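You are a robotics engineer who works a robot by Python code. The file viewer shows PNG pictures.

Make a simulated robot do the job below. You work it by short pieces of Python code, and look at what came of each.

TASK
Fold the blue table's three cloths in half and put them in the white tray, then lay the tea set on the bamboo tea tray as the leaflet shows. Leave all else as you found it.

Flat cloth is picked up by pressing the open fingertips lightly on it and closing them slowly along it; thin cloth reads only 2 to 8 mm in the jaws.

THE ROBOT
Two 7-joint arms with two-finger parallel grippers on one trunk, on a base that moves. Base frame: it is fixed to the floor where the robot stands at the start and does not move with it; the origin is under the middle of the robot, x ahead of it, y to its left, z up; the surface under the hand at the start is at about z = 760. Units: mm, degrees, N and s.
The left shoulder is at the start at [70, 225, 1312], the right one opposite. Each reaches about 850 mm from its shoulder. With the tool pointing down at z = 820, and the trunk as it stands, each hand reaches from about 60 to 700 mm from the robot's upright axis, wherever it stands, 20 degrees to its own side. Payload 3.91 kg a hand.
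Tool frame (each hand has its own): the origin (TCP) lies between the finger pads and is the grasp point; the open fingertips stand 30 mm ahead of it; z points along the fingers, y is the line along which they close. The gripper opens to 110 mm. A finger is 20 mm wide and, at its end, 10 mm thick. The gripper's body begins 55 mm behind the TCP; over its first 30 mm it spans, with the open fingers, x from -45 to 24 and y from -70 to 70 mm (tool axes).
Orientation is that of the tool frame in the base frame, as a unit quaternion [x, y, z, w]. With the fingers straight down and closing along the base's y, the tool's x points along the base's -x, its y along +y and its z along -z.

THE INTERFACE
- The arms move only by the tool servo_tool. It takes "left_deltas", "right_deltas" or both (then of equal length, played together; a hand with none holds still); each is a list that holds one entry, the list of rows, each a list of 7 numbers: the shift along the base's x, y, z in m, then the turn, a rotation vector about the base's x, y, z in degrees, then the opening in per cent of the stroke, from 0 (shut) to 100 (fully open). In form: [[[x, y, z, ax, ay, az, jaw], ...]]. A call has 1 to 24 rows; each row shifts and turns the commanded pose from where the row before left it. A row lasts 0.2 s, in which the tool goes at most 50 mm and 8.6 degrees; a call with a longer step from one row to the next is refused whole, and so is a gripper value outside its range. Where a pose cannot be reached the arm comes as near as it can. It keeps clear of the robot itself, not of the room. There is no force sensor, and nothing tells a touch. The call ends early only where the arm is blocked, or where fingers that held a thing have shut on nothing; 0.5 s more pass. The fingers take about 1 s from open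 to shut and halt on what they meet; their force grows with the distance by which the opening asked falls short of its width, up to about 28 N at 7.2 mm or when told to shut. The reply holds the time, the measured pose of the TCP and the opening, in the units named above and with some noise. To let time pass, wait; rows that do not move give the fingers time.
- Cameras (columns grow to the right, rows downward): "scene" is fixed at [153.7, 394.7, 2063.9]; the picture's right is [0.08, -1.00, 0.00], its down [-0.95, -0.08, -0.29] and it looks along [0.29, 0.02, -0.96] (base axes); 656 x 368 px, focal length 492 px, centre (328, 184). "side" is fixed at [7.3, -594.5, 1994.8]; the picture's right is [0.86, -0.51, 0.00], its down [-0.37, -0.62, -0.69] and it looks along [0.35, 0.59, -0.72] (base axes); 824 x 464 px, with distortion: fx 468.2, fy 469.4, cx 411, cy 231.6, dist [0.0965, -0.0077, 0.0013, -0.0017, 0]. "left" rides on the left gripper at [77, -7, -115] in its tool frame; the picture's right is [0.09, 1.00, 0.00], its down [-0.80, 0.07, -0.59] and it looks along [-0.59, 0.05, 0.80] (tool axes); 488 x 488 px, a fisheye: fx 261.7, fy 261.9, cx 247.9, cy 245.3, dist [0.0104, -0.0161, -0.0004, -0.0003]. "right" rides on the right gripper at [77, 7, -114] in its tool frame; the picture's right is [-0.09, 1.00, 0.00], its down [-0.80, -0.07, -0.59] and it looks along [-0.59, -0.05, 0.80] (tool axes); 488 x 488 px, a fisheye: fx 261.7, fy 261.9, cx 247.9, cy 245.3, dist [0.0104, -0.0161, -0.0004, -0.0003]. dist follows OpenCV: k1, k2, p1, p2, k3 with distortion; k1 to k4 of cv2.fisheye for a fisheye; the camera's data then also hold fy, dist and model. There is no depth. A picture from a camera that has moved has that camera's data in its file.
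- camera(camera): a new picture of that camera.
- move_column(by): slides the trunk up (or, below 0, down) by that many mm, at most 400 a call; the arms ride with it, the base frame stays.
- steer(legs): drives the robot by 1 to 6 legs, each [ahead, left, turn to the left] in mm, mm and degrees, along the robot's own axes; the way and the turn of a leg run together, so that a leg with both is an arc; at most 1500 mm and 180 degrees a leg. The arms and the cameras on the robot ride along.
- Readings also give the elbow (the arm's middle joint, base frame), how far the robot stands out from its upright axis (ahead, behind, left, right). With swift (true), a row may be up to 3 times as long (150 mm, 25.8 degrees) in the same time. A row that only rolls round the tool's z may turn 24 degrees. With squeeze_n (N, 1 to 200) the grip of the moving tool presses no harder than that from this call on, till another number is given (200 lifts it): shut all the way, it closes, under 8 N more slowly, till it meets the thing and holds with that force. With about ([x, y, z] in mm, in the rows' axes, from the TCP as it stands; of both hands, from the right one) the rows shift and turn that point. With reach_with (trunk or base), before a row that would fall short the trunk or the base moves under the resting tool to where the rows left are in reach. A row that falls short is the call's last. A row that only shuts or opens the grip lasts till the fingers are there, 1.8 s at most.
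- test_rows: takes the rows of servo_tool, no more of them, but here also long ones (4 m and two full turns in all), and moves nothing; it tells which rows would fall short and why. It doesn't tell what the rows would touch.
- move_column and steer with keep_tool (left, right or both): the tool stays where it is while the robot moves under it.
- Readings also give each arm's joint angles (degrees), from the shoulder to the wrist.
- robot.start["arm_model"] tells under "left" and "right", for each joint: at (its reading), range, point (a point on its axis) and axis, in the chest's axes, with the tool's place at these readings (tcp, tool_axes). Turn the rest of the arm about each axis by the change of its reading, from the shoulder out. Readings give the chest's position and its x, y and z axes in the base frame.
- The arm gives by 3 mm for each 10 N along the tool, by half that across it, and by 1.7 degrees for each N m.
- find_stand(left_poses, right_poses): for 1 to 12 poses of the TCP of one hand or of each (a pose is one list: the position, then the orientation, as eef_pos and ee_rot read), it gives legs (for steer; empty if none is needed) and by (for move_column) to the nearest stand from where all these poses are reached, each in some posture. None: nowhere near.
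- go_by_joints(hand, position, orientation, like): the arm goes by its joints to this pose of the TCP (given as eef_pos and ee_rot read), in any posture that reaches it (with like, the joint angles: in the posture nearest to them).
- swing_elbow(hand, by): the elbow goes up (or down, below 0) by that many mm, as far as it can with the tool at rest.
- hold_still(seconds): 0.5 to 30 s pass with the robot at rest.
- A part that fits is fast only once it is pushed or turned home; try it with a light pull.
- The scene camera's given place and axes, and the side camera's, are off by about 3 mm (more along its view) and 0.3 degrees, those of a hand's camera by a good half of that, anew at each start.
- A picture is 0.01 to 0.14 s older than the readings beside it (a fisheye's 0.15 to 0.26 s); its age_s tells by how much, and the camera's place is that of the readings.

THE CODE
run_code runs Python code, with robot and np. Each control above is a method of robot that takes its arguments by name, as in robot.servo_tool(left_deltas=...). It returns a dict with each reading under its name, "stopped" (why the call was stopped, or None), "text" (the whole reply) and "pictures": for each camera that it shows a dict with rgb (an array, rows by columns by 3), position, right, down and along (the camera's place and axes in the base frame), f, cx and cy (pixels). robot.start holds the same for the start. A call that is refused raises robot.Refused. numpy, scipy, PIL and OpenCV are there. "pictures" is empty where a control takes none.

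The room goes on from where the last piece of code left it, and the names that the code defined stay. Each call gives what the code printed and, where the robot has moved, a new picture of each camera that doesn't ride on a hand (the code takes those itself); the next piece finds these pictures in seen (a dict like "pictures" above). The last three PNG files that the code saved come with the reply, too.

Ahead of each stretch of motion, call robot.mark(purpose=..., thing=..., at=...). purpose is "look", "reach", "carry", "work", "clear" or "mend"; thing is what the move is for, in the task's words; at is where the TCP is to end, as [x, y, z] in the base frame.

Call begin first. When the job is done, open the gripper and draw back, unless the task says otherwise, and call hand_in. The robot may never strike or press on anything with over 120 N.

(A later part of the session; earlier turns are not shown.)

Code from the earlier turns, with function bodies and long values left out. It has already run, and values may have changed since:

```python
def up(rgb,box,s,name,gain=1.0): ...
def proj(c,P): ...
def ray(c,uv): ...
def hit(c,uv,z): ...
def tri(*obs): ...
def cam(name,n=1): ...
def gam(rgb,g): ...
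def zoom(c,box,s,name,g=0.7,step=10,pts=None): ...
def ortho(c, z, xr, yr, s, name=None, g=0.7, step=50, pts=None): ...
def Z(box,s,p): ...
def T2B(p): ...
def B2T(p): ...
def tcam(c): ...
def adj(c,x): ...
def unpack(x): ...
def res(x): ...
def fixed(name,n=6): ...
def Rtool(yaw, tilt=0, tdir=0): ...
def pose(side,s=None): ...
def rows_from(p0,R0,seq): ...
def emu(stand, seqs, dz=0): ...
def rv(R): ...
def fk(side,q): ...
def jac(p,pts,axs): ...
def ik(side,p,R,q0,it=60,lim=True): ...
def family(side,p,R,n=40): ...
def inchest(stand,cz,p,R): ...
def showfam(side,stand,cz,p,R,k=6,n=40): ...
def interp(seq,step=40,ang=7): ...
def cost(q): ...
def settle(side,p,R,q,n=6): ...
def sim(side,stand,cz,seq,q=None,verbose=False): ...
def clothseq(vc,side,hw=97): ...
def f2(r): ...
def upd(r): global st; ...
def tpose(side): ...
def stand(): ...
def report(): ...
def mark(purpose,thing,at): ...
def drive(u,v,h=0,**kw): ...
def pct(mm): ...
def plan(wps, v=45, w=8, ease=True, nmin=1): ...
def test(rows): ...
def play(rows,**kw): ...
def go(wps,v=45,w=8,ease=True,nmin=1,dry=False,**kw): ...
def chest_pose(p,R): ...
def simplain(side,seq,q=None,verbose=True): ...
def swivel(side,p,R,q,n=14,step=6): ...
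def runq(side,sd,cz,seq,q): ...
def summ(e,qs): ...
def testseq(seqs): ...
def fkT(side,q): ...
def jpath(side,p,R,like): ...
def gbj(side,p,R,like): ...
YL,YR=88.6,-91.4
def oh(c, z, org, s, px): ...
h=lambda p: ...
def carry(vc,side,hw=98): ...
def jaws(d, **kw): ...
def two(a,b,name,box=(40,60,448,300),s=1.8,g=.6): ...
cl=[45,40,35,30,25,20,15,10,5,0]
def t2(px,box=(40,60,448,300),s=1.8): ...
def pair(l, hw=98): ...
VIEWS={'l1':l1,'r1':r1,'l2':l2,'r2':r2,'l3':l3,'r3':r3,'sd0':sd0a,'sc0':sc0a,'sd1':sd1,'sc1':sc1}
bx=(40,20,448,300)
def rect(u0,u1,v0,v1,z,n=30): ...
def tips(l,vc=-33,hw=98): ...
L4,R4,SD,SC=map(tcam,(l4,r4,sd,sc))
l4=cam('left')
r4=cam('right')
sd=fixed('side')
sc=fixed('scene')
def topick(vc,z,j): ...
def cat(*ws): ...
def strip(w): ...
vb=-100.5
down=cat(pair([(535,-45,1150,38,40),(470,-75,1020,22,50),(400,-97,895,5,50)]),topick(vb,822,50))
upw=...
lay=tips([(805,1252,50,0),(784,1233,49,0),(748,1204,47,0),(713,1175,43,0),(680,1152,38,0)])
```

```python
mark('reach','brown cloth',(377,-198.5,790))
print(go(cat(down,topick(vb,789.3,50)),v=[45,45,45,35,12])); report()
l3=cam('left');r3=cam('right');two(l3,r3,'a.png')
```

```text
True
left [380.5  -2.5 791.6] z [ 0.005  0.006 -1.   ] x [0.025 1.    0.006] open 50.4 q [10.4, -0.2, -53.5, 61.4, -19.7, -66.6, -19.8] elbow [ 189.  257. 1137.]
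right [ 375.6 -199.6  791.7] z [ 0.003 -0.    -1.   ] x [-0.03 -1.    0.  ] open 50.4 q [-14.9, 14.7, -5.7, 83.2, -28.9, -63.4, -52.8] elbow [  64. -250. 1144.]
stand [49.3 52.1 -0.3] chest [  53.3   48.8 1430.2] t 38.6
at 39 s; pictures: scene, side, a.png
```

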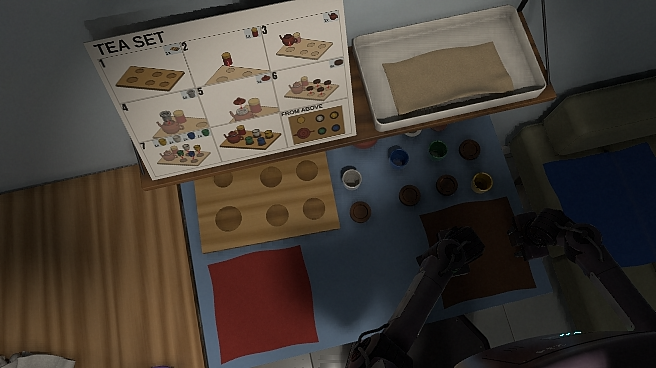

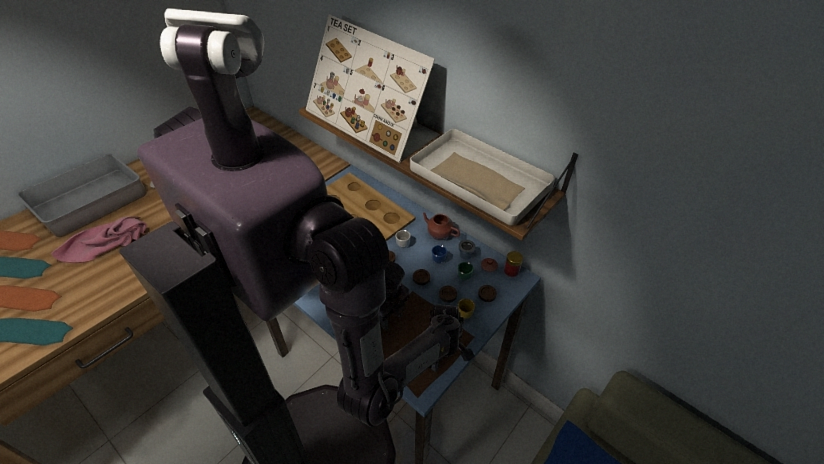

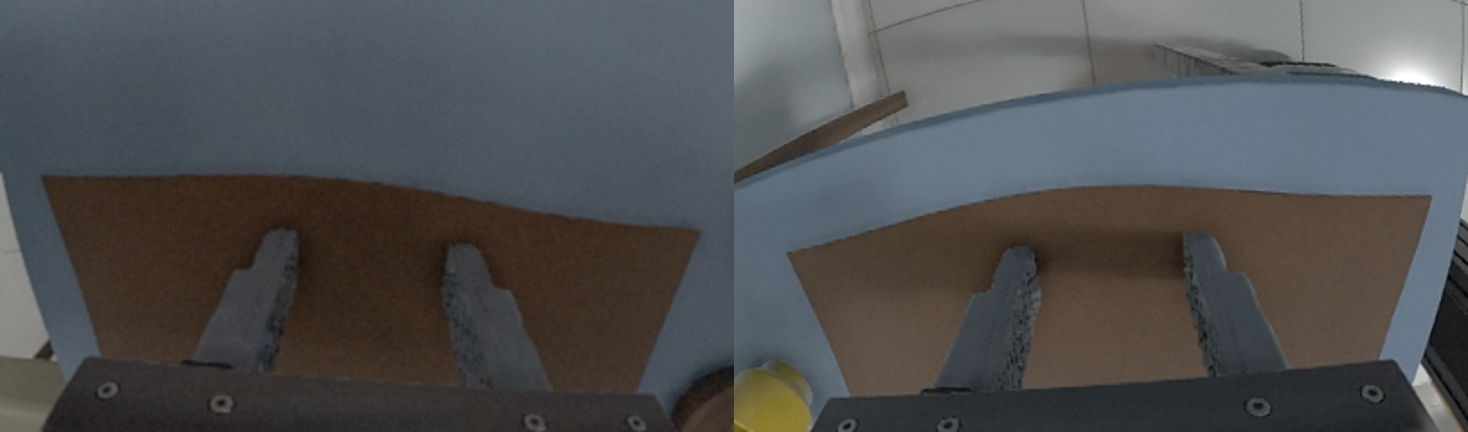

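```python
mark('work','brown cloth',(377,-198.5,790))
print(jaws({'left':cl,'right':cl})); report()
l3=cam('left');r3=cam('right');two(l3,r3,'a.png')
```

```text
True
left [380.3  -3.7 791.6] z [ 0.003  0.002 -1.   ] x [0.025 1.    0.002] open 0.0 q [10.3, -0.2, -53.3, 61.4, -19.8, -66.4, -19.8] elbow [ 188.  256. 1137.]
right [ 375.1 -198.2  791.5] z [ 0.006 -0.001 -1.   ] x [-0.026 -1.     0.001] open 5.3 q [-14.9, 14.8, -6.2, 83.4, -28.8, -63.4, -52.7] elbow [  64. -250. 1144.]
stand [49.3 52.1 -0.3] chest [  53.4   48.8 1429.9] t 47.4
at 48 s; pictures: scene, side, a.png
```

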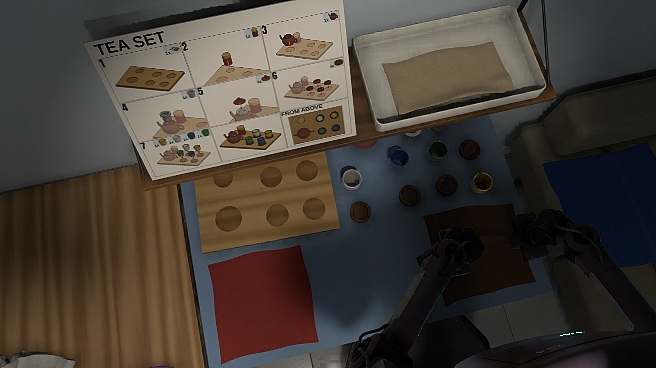

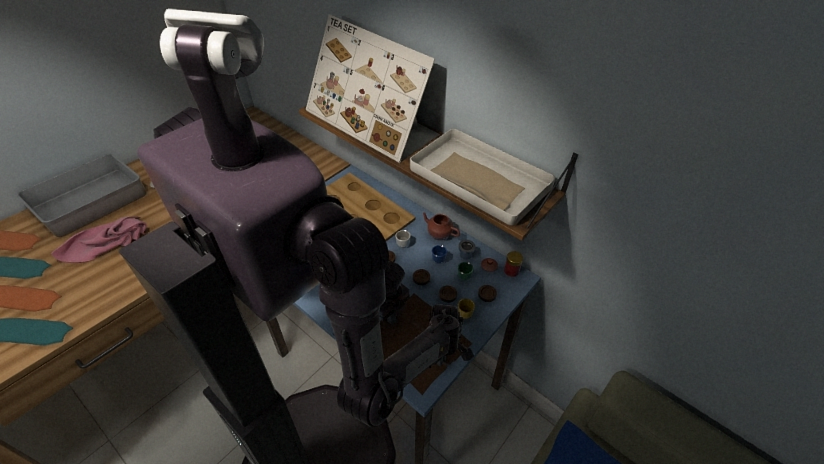

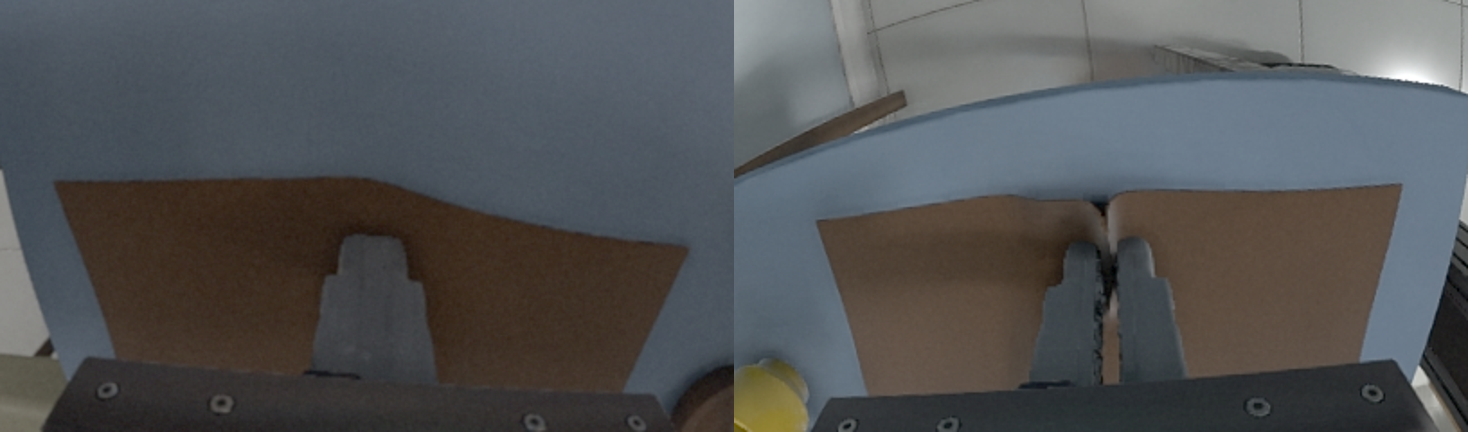

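```python
L3,R3=tcam(l3),tcam(r3)
print([hit(L3,t2(p),762).round(1) for p in[(54,181),(688,247)]],[hit(R3,t2(p),762).round(1) for p in[(1402,184),(817,220)]])
ortho(tcam(fixed('scene')),762,(220,560),(-270,90),3,'a.png',g=.4)
two(cam('left',4),cam('right',4),'b.png',box=(150,120,350,280),s=3.6,g=.45)
```

```text
[array([261.3,  28.2, 762. ]), array([503.3,  15.7, 762. ])] [array([ 268. , -223.4,  762. ]), array([ 480.6, -234. ,  762. ])]
at 51 s; pictures: a.png, b.png
```

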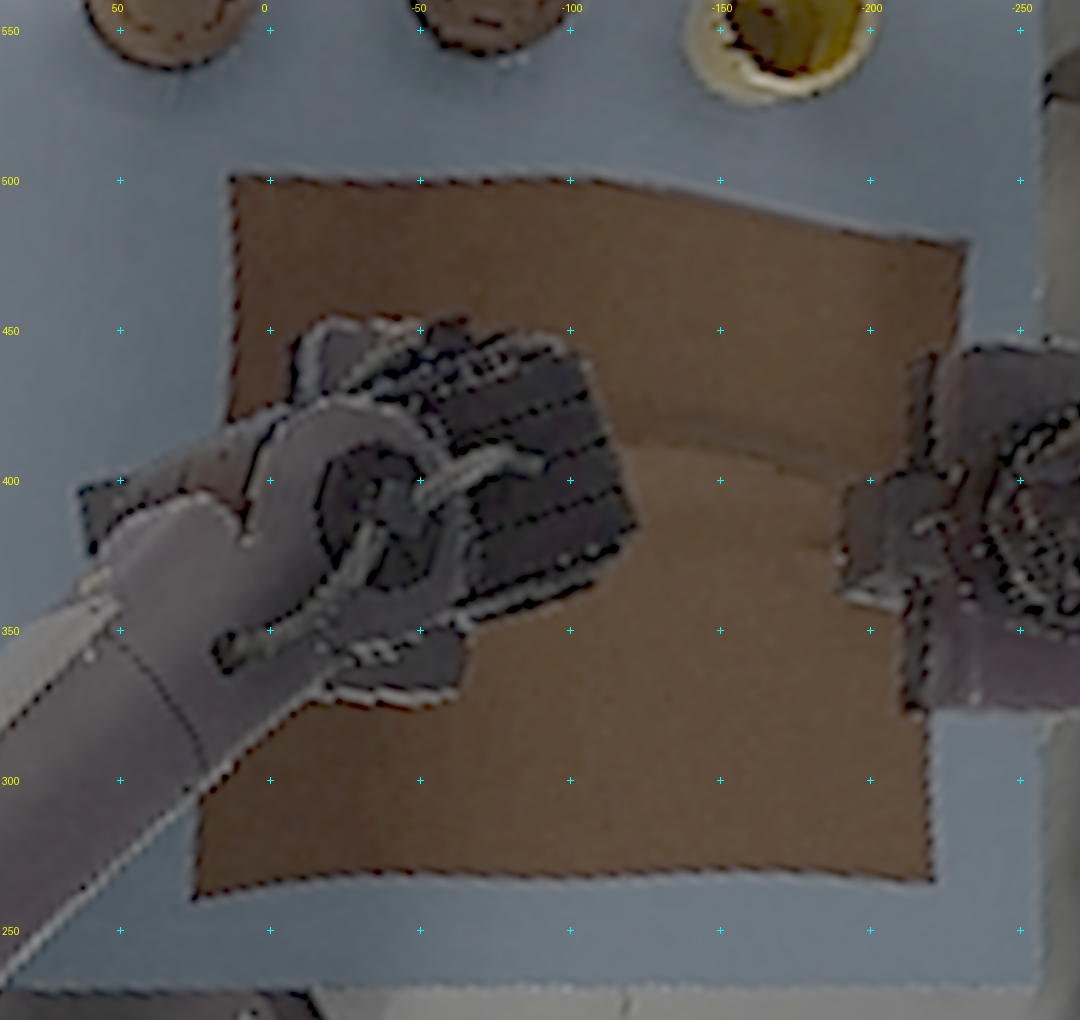

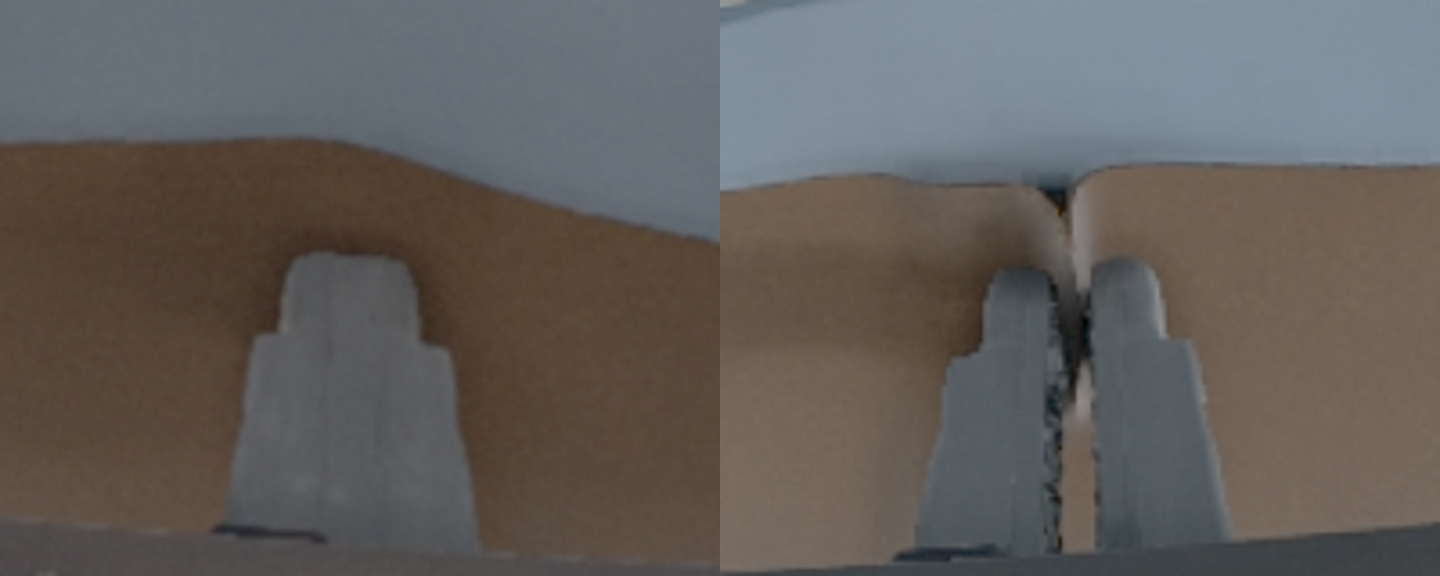

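```python
mark('mend','brown cloth',(382.5,-5,789))
RL=Rtool(87.5)
print(go({'left':[((381,-4,803),RL,0),((382.5,-5,808),RL,62)]},v=[8,3]))
print(go({'left':[((382.5,-5,788.3),RL,62)]},v=8)); report()
l3a=cam('left')
print(jaws({'left':[57,52,47,42,37,32,27,22,17,12,6,0]})); report()
l3=cam('left');two(l3a,l3,'a.png')
```

```text
True
True
left [382.8  -4.7 791.6] z [ 0.003 -0.001 -1.   ] x [ 0.046  0.999 -0.   ] open 61.4 q [11.0, -0.7, -53.0, 60.4, -20.7, -66.1, -20.6] elbow [ 192.  254. 1138.]
right [ 375.  -198.3  791.6] z [ 0.006 -0.001 -1.   ] x [-0.028 -1.     0.001] open 5.1 q [-14.9, 14.9, -6.2, 83.3, -28.6, -63.2, -52.7] elbow [  64. -250. 1144.]
stand [49.3 52.1 -0.3] chest [  52.7   49.4 1430.1] t 53.6
True
left [383.4  -6.7 791.7] z [ 0.004 -0.009 -1.   ] x [ 0.046  0.999 -0.009] open 3.0 q [10.9, -0.7, -52.9, 60.5, -20.7, -65.7, -20.6] elbow [ 192.  254. 1138.]
right [ 375.1 -198.3  791.6] z [ 0.006 -0.001 -1.   ] x [-0.026 -1.     0.001] open 5.1 q [-14.9, 14.9, -6.2, 83.4, -28.7, -63.3, -52.7] elbow [  64. -250. 1144.]
stand [49.3 52.1 -0.3] chest [  53.    48.8 1429.9] t 59.0
at 59 s; pictures: scene, side, a.png
```

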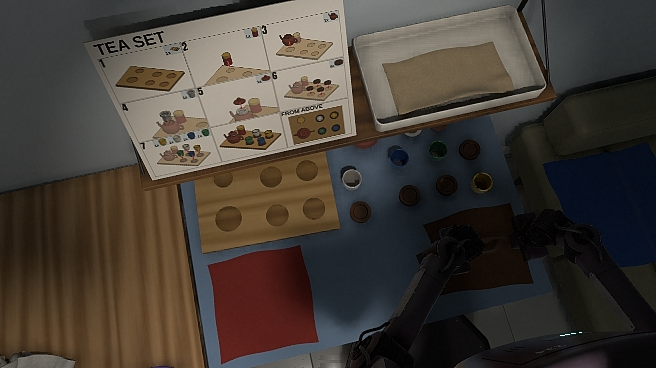

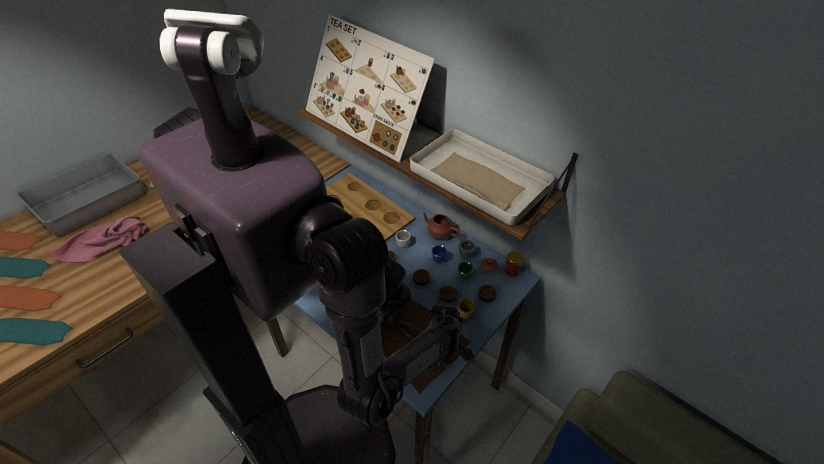

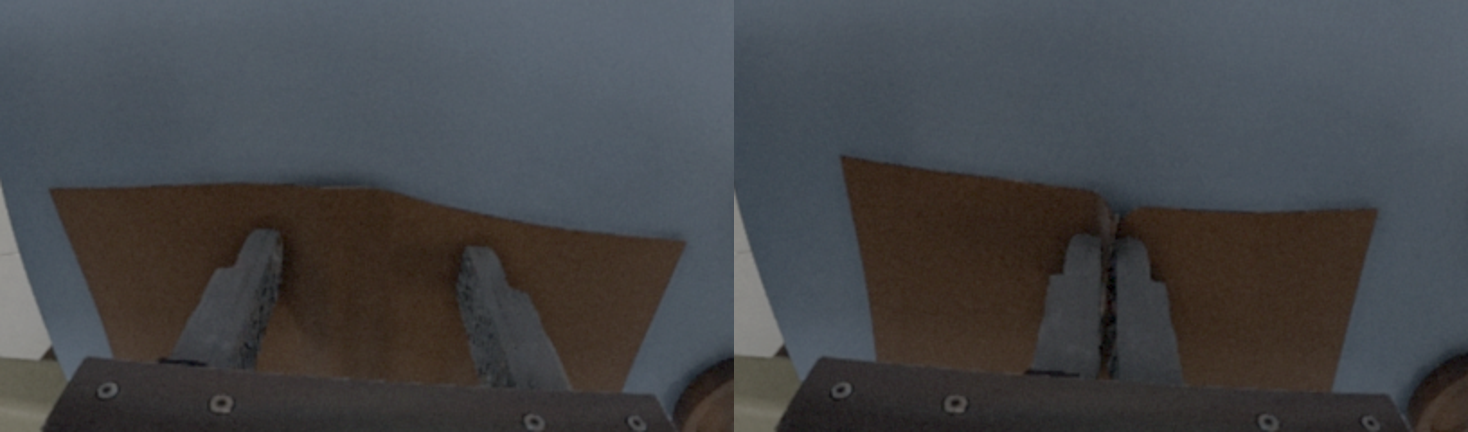

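```python
L3=tcam(l3);print([hit(L3,t2(p),762).round(1) for p in[(841,156),(1377,209)]])
hw=96.5
mark('work','brown cloth',(430,-192,975))
print(go(pair([(381,-102,860,1,0),(396,-101,920,8,0),(432,-95,978,18,0)],hw),v=25)); report()
l3=cam('left',2);r3=cam('right',2);two(l3,r3,'a.png',g=.5)
VIEWS['l6']=l3;VIEWS['r6']=r3
```

```text
[array([291. ,  34.5, 762. ]), array([479.3,  22.4, 762. ])]
True
left [431.4   2.5 974.6] z [ 0.306  0.006 -0.952] x [-0.003  1.     0.005] open 3.0 q [12.2, 10.8, -55.9, 99.0, -21.6, -87.0, -11.4] elbow [ 197.  313. 1141.]
right [ 432.7 -191.7  975.3] z [ 0.309  0.004 -0.951] x [-0.007 -1.    -0.006] open 2.3 q [-21.5, 7.7, 7.5, 117.3, -43.7, -74.1, -48.3] elbow [  29. -218. 1146.]
stand [49.3 52.1 -0.3] chest [  54.5   48.5 1429.8] t 61.8
at 63 s; pictures: scene, side, a.png
```

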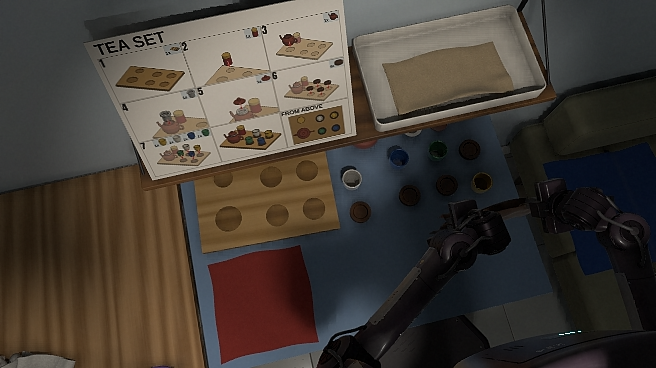

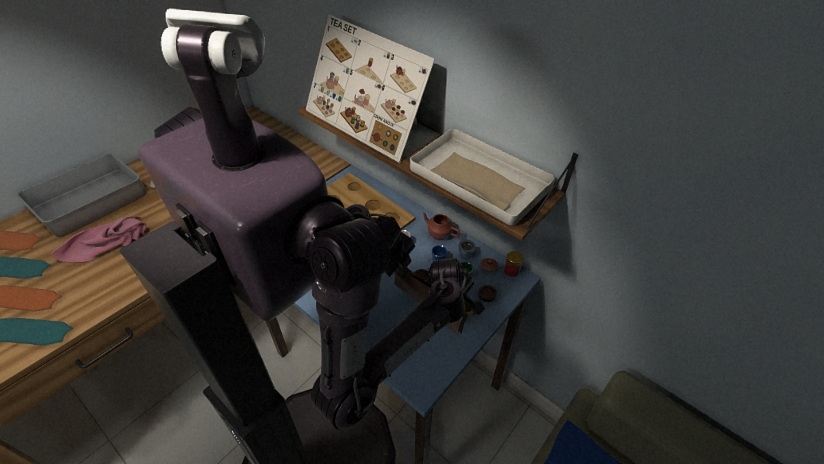

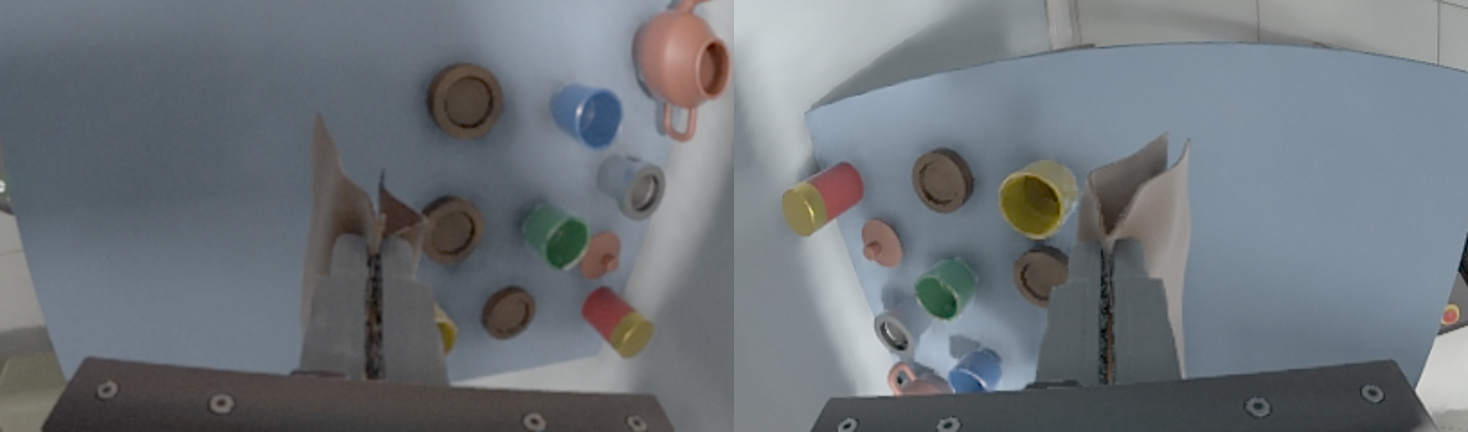

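```python
mark('carry','brown cloth',(775,-130,1295))
wp=pair([(490,-80,1060,29,0),(555,-55,1200,45,0),(600,-36,1315,52,0),(690,-33,1322,50,0),(772,-33,1292,50,0)],hw)
print(go(wp,v=40)); report()
def look3(box=(40,20,448,300),g=.55):
    global l4,r4,sd,sc,L4,R4,SD,SC
    l4=cam('left',2);r4=cam('right',2);two(l4,r4,'a.png',box=box,g=g)
    sd=fixed('side',4);zoom(sd,(380,70,600,260),5,'b.png',g=g)
    sc=fixed('scene',4);zoom(sc,(335,0,595,185),5,'c.png',g=g)
    L4,R4,SD,SC=map(tcam,(l4,r4,sd,sc))
look3()
```

```text
True
left [ 771.3   64.3 1292.5] z [ 0.767 -0.003 -0.642] x [0.006 1.    0.002] open 3.0 q [53.8, 3.2, -34.5, 77.2, -21.2, -77.6, -34.9] elbow [ 375.  278. 1267.]
right [ 771.4 -130.2 1292.4] z [ 0.766 -0.    -0.643] x [ 0.002 -1.     0.003] open 2.3 q [43.1, 8.3, -9.7, 86.7, -31.2, -76.1, -49.3] elbow [ 336. -218. 1227.]
stand [49.3 52.1 -0.3] chest [  57.8   49.1 1430.5] t 66.5
at 68 s; pictures: scene, side, a.png, b.png, c.png
```

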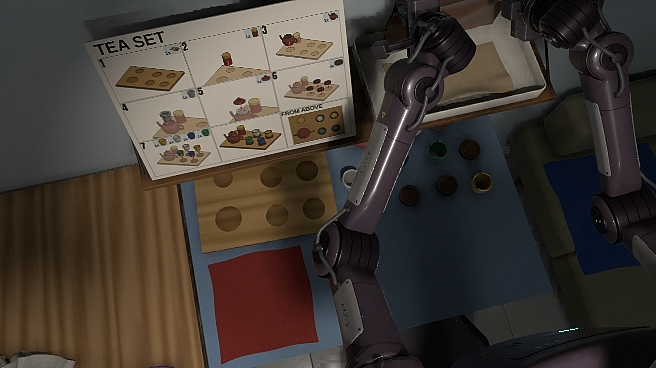

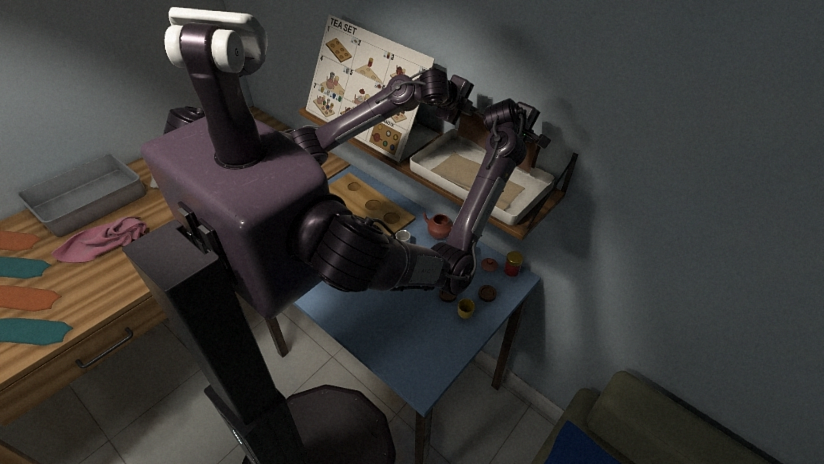

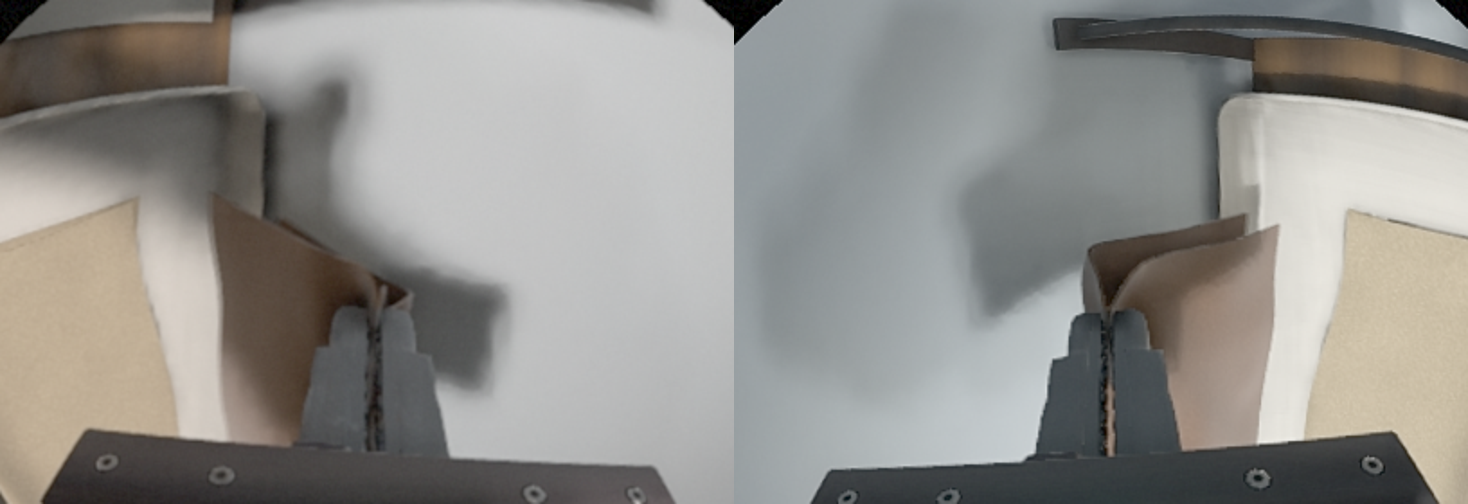

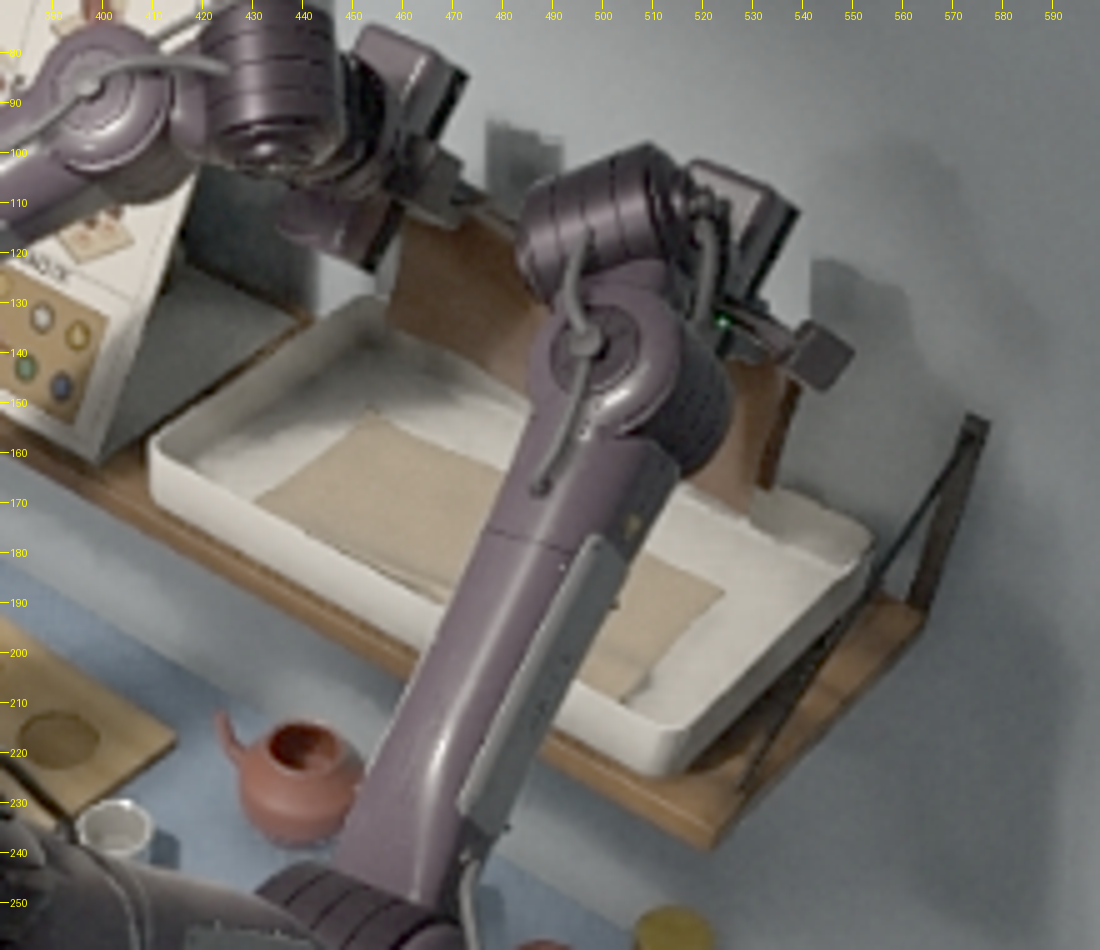

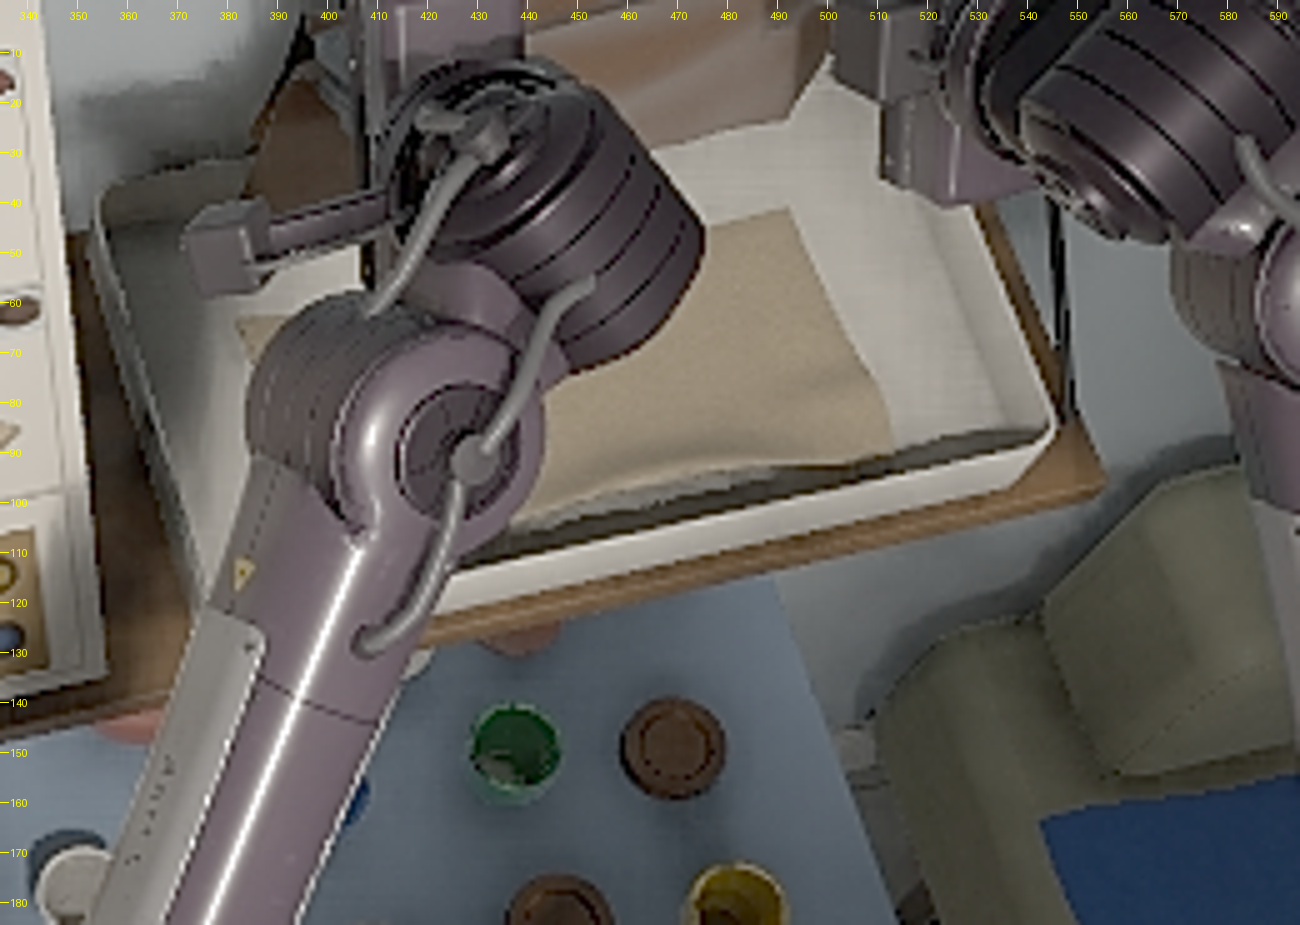

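```python
print('near L corner',tri((L4,t2((213,191),bx)),(SD,Z((380,70),5,(385,317)))))
print('near R corner',tri((R4,t2((1280,224),bx)),(SD,Z((380,70),5,(750,518))),(SC,Z((335,0),5,(788,117)))))
def tips2(l,dl,vc=-33,hw=98):
    a=tips([(u+d,z-e,t,j) for (u,z,t,j),(d,e) in zip(l,dl)],vc,hw);b=tips(l,vc,hw)
    return {'left':a['left'],'right':b['right']}
mark('carry','brown cloth',(662,-130,1175))
print(go(tips2([(803,1246,50,0),(781,1227,49,0),(746,1199,47,0),(712,1172,43,0),(679,1151,38,0)],[(0,10),(1,10),(3,8),(6,4),(10,0)],hw=hw),v=14)); report()
look3()
```

```text
near L corner (array([ 793.3,  100.6, 1180.5]), [[1.2, 0.5], [-0.3, 0.2]])
near R corner (array([ 796.5, -150.7, 1163. ]), [[0.1, -1.0], [-0.2, -0.1], [-0.1, -0.0]])
True
left [ 671.7   62.7 1174.4] z [ 0.613  0.001 -0.79 ] x [-0.003  1.    -0.   ] open 3.0 q [34.5, 4.7, -34.0, 91.6, -23.1, -85.9, -32.3] elbow [ 306.  286. 1193.]
right [ 661.6 -129.4 1174.2] z [ 0.613 -0.005 -0.79 ] x [-0.006 -1.     0.002] open 2.3 q [20.7, 4.9, -4.2, 103.2, -37.6, -84.4, -47.2] elbow [ 244. -201. 1158.]
stand [49.3 52.1 -0.3] chest [  57.2   49.2 1430.5] t 71.5
at 71 s; pictures: scene, side, a.png, b.png, c.png
```

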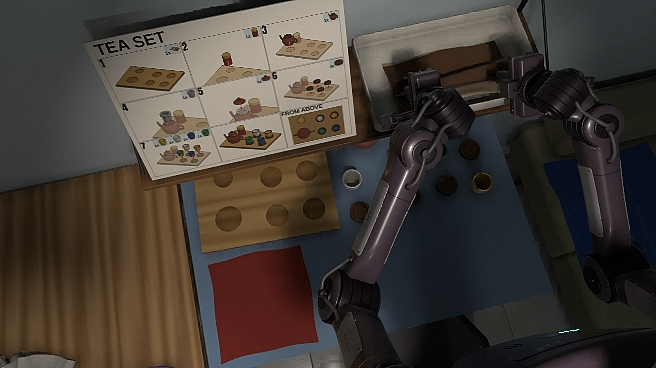

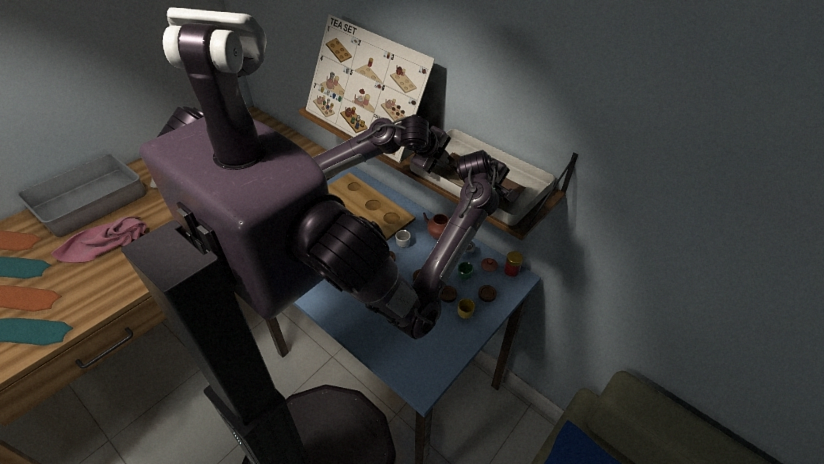

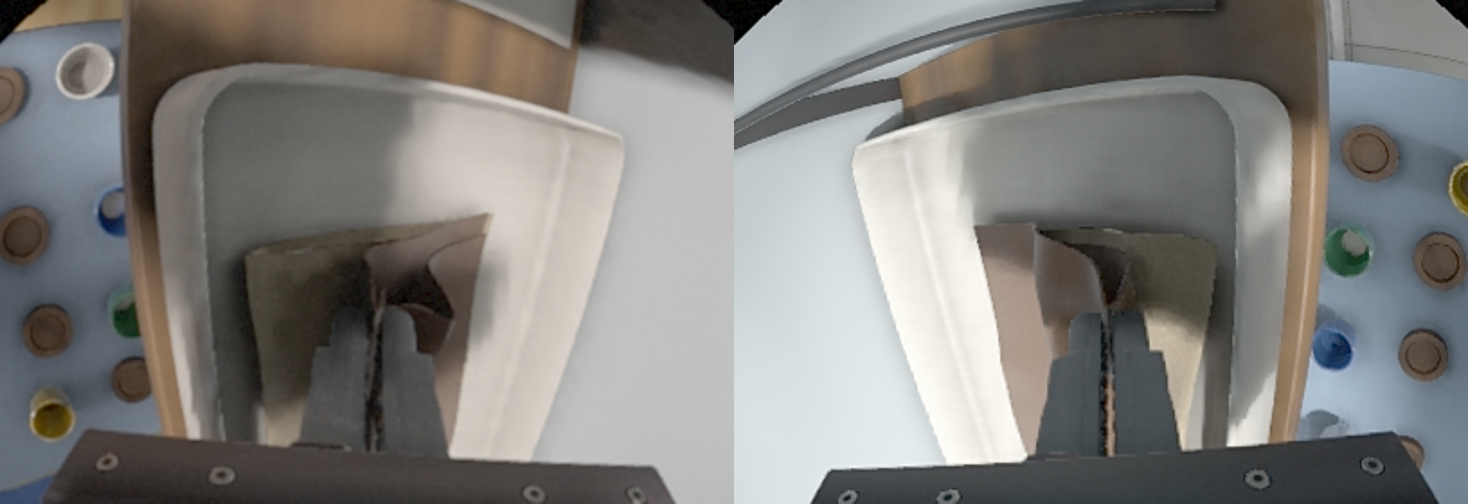

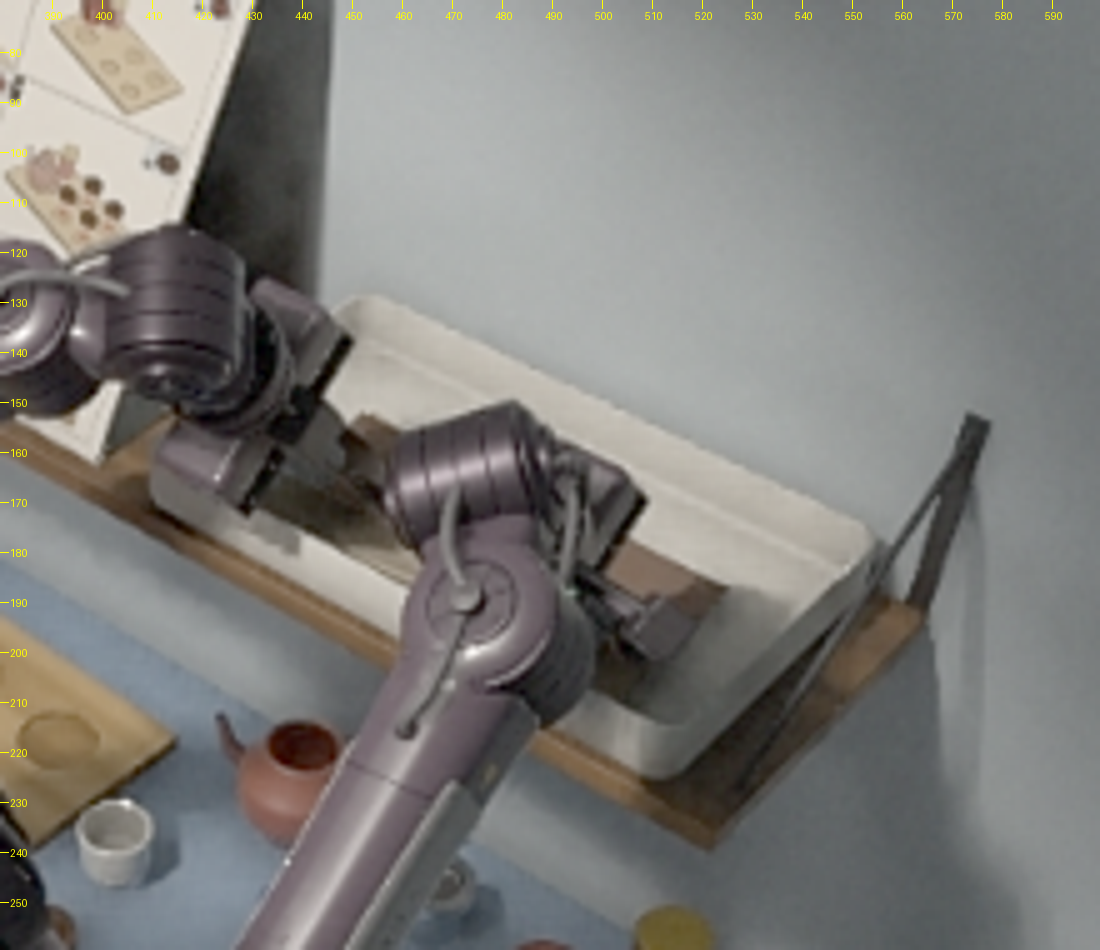

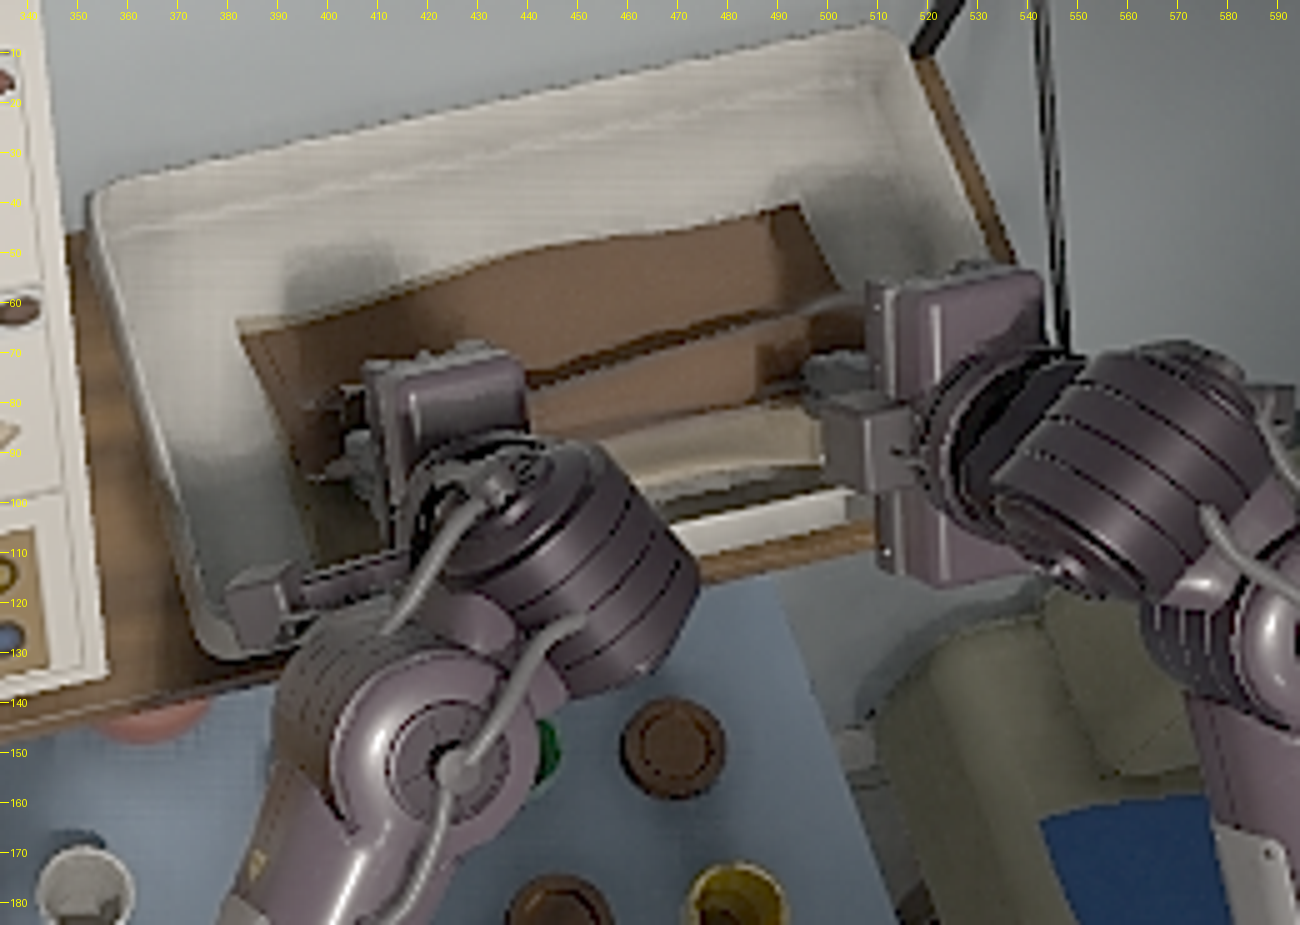

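```python
l4=cam('left',6);r4=cam('right',6);L4,R4=tcam(l4),tcam(r4)
two(l4,r4,'a.png',box=(170,110,330,270),s=4.5,g=.45)
ortho(SC,1130,(600,850),(-230,170),3.2,'b.png',step=25,g=.5)
```

```text
at 71 s; pictures: a.png, b.png
```

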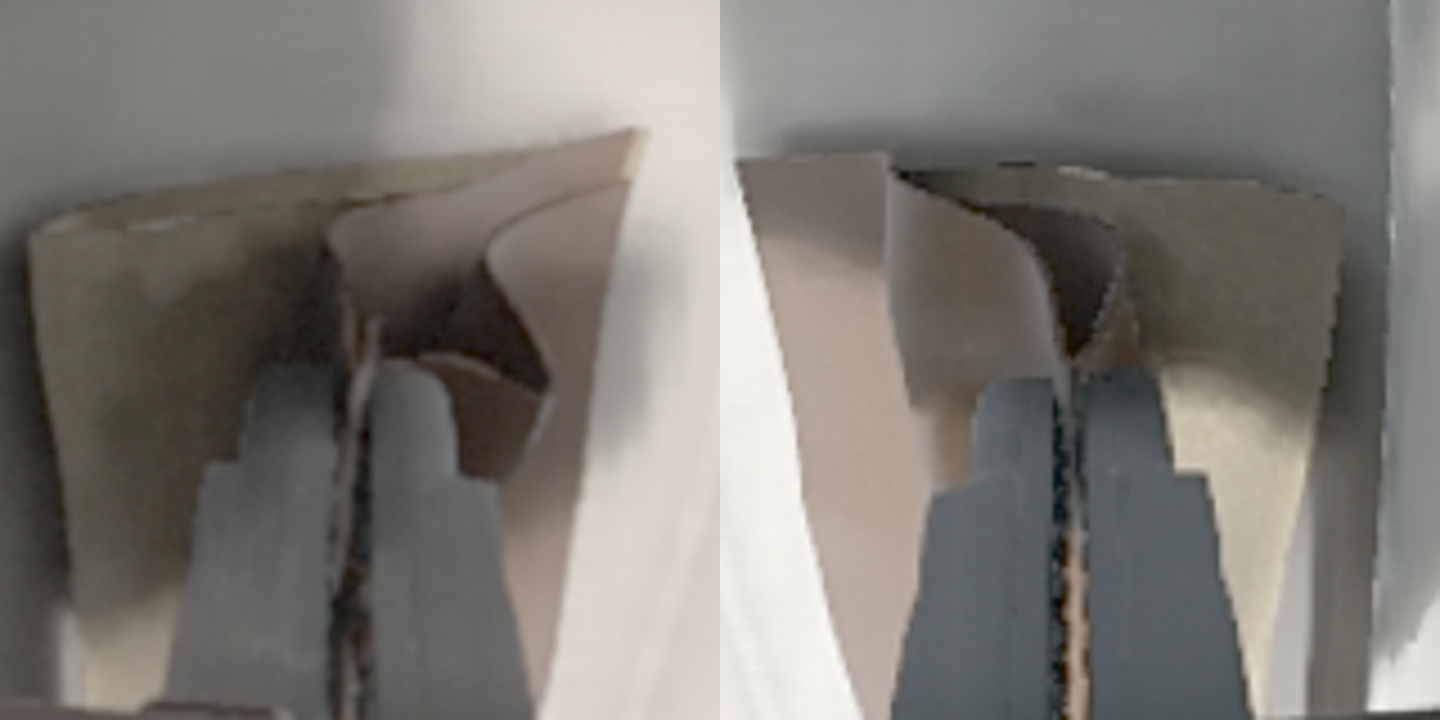

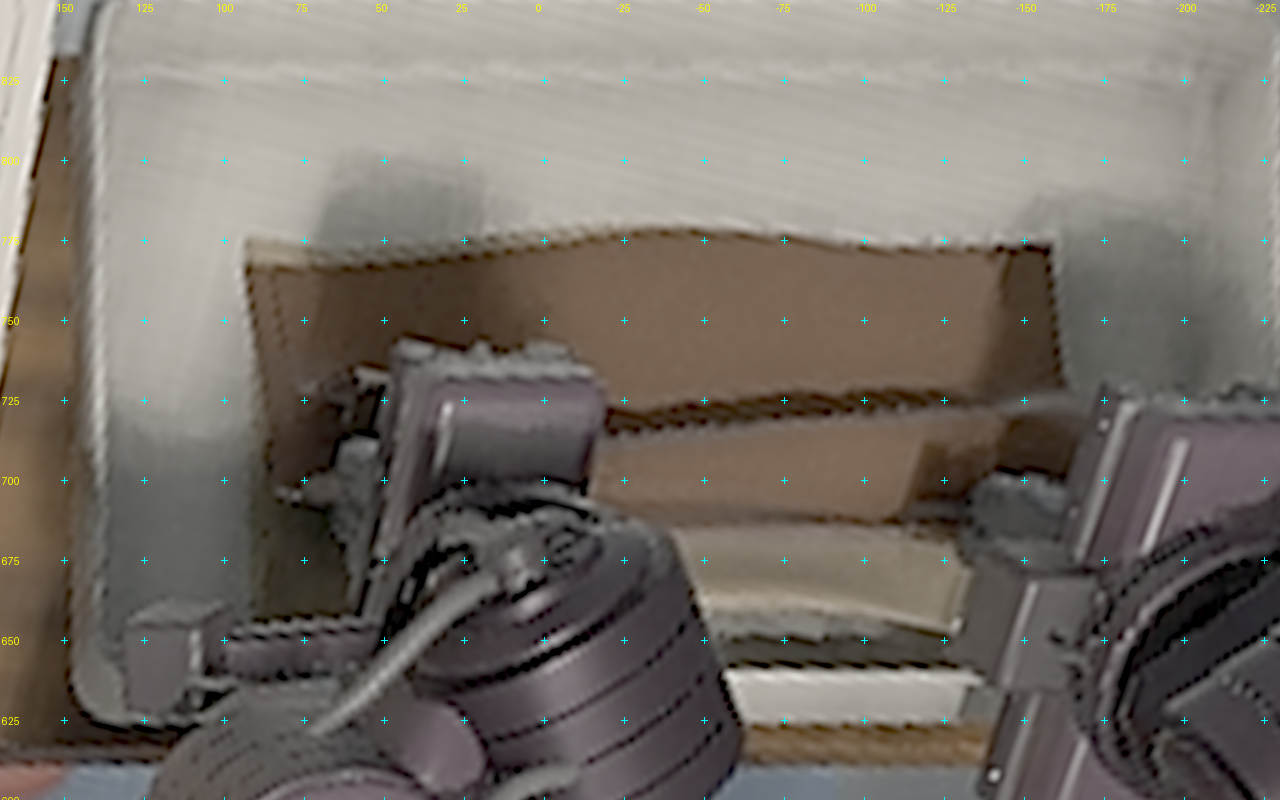

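```python
mark('carry','brown cloth',(651,-130,1180))
print(go(tips2([(668,1156,38,0)],[(6,0)],hw=hw),v=6)); report()
l4=cam('left',4);r4=cam('right',4);L4,R4=tcam(l4),tcam(r4)
two(l4,r4,'a.png',box=(170,110,330,270),s=4.5,g=.45)
ortho(tcam(fixed('scene')),1130,(600,850),(-230,170),3.2,'b.png',step=25,g=.5)
```

```text
True
left [ 655.2   64.1 1178.9] z [ 0.613  0.001 -0.79 ] x [-0.003  1.    -0.   ] open 3.0 q [32.4, 5.0, -33.7, 95.6, -23.4, -88.2, -32.0] elbow [ 298.  288. 1186.]
right [ 649.4 -129.2 1179.6] z [ 0.613  0.001 -0.79 ] x [ 0.003 -1.     0.   ] open 2.3 q [19.1, 3.0, -2.4, 106.2, -39.0, -86.2, -48.3] elbow [ 236. -191. 1154.]
stand [49.3 52.1 -0.3] chest [  57.1   49.1 1430.5] t 72.6
at 73 s; pictures: scene, side, a.png, b.png
```

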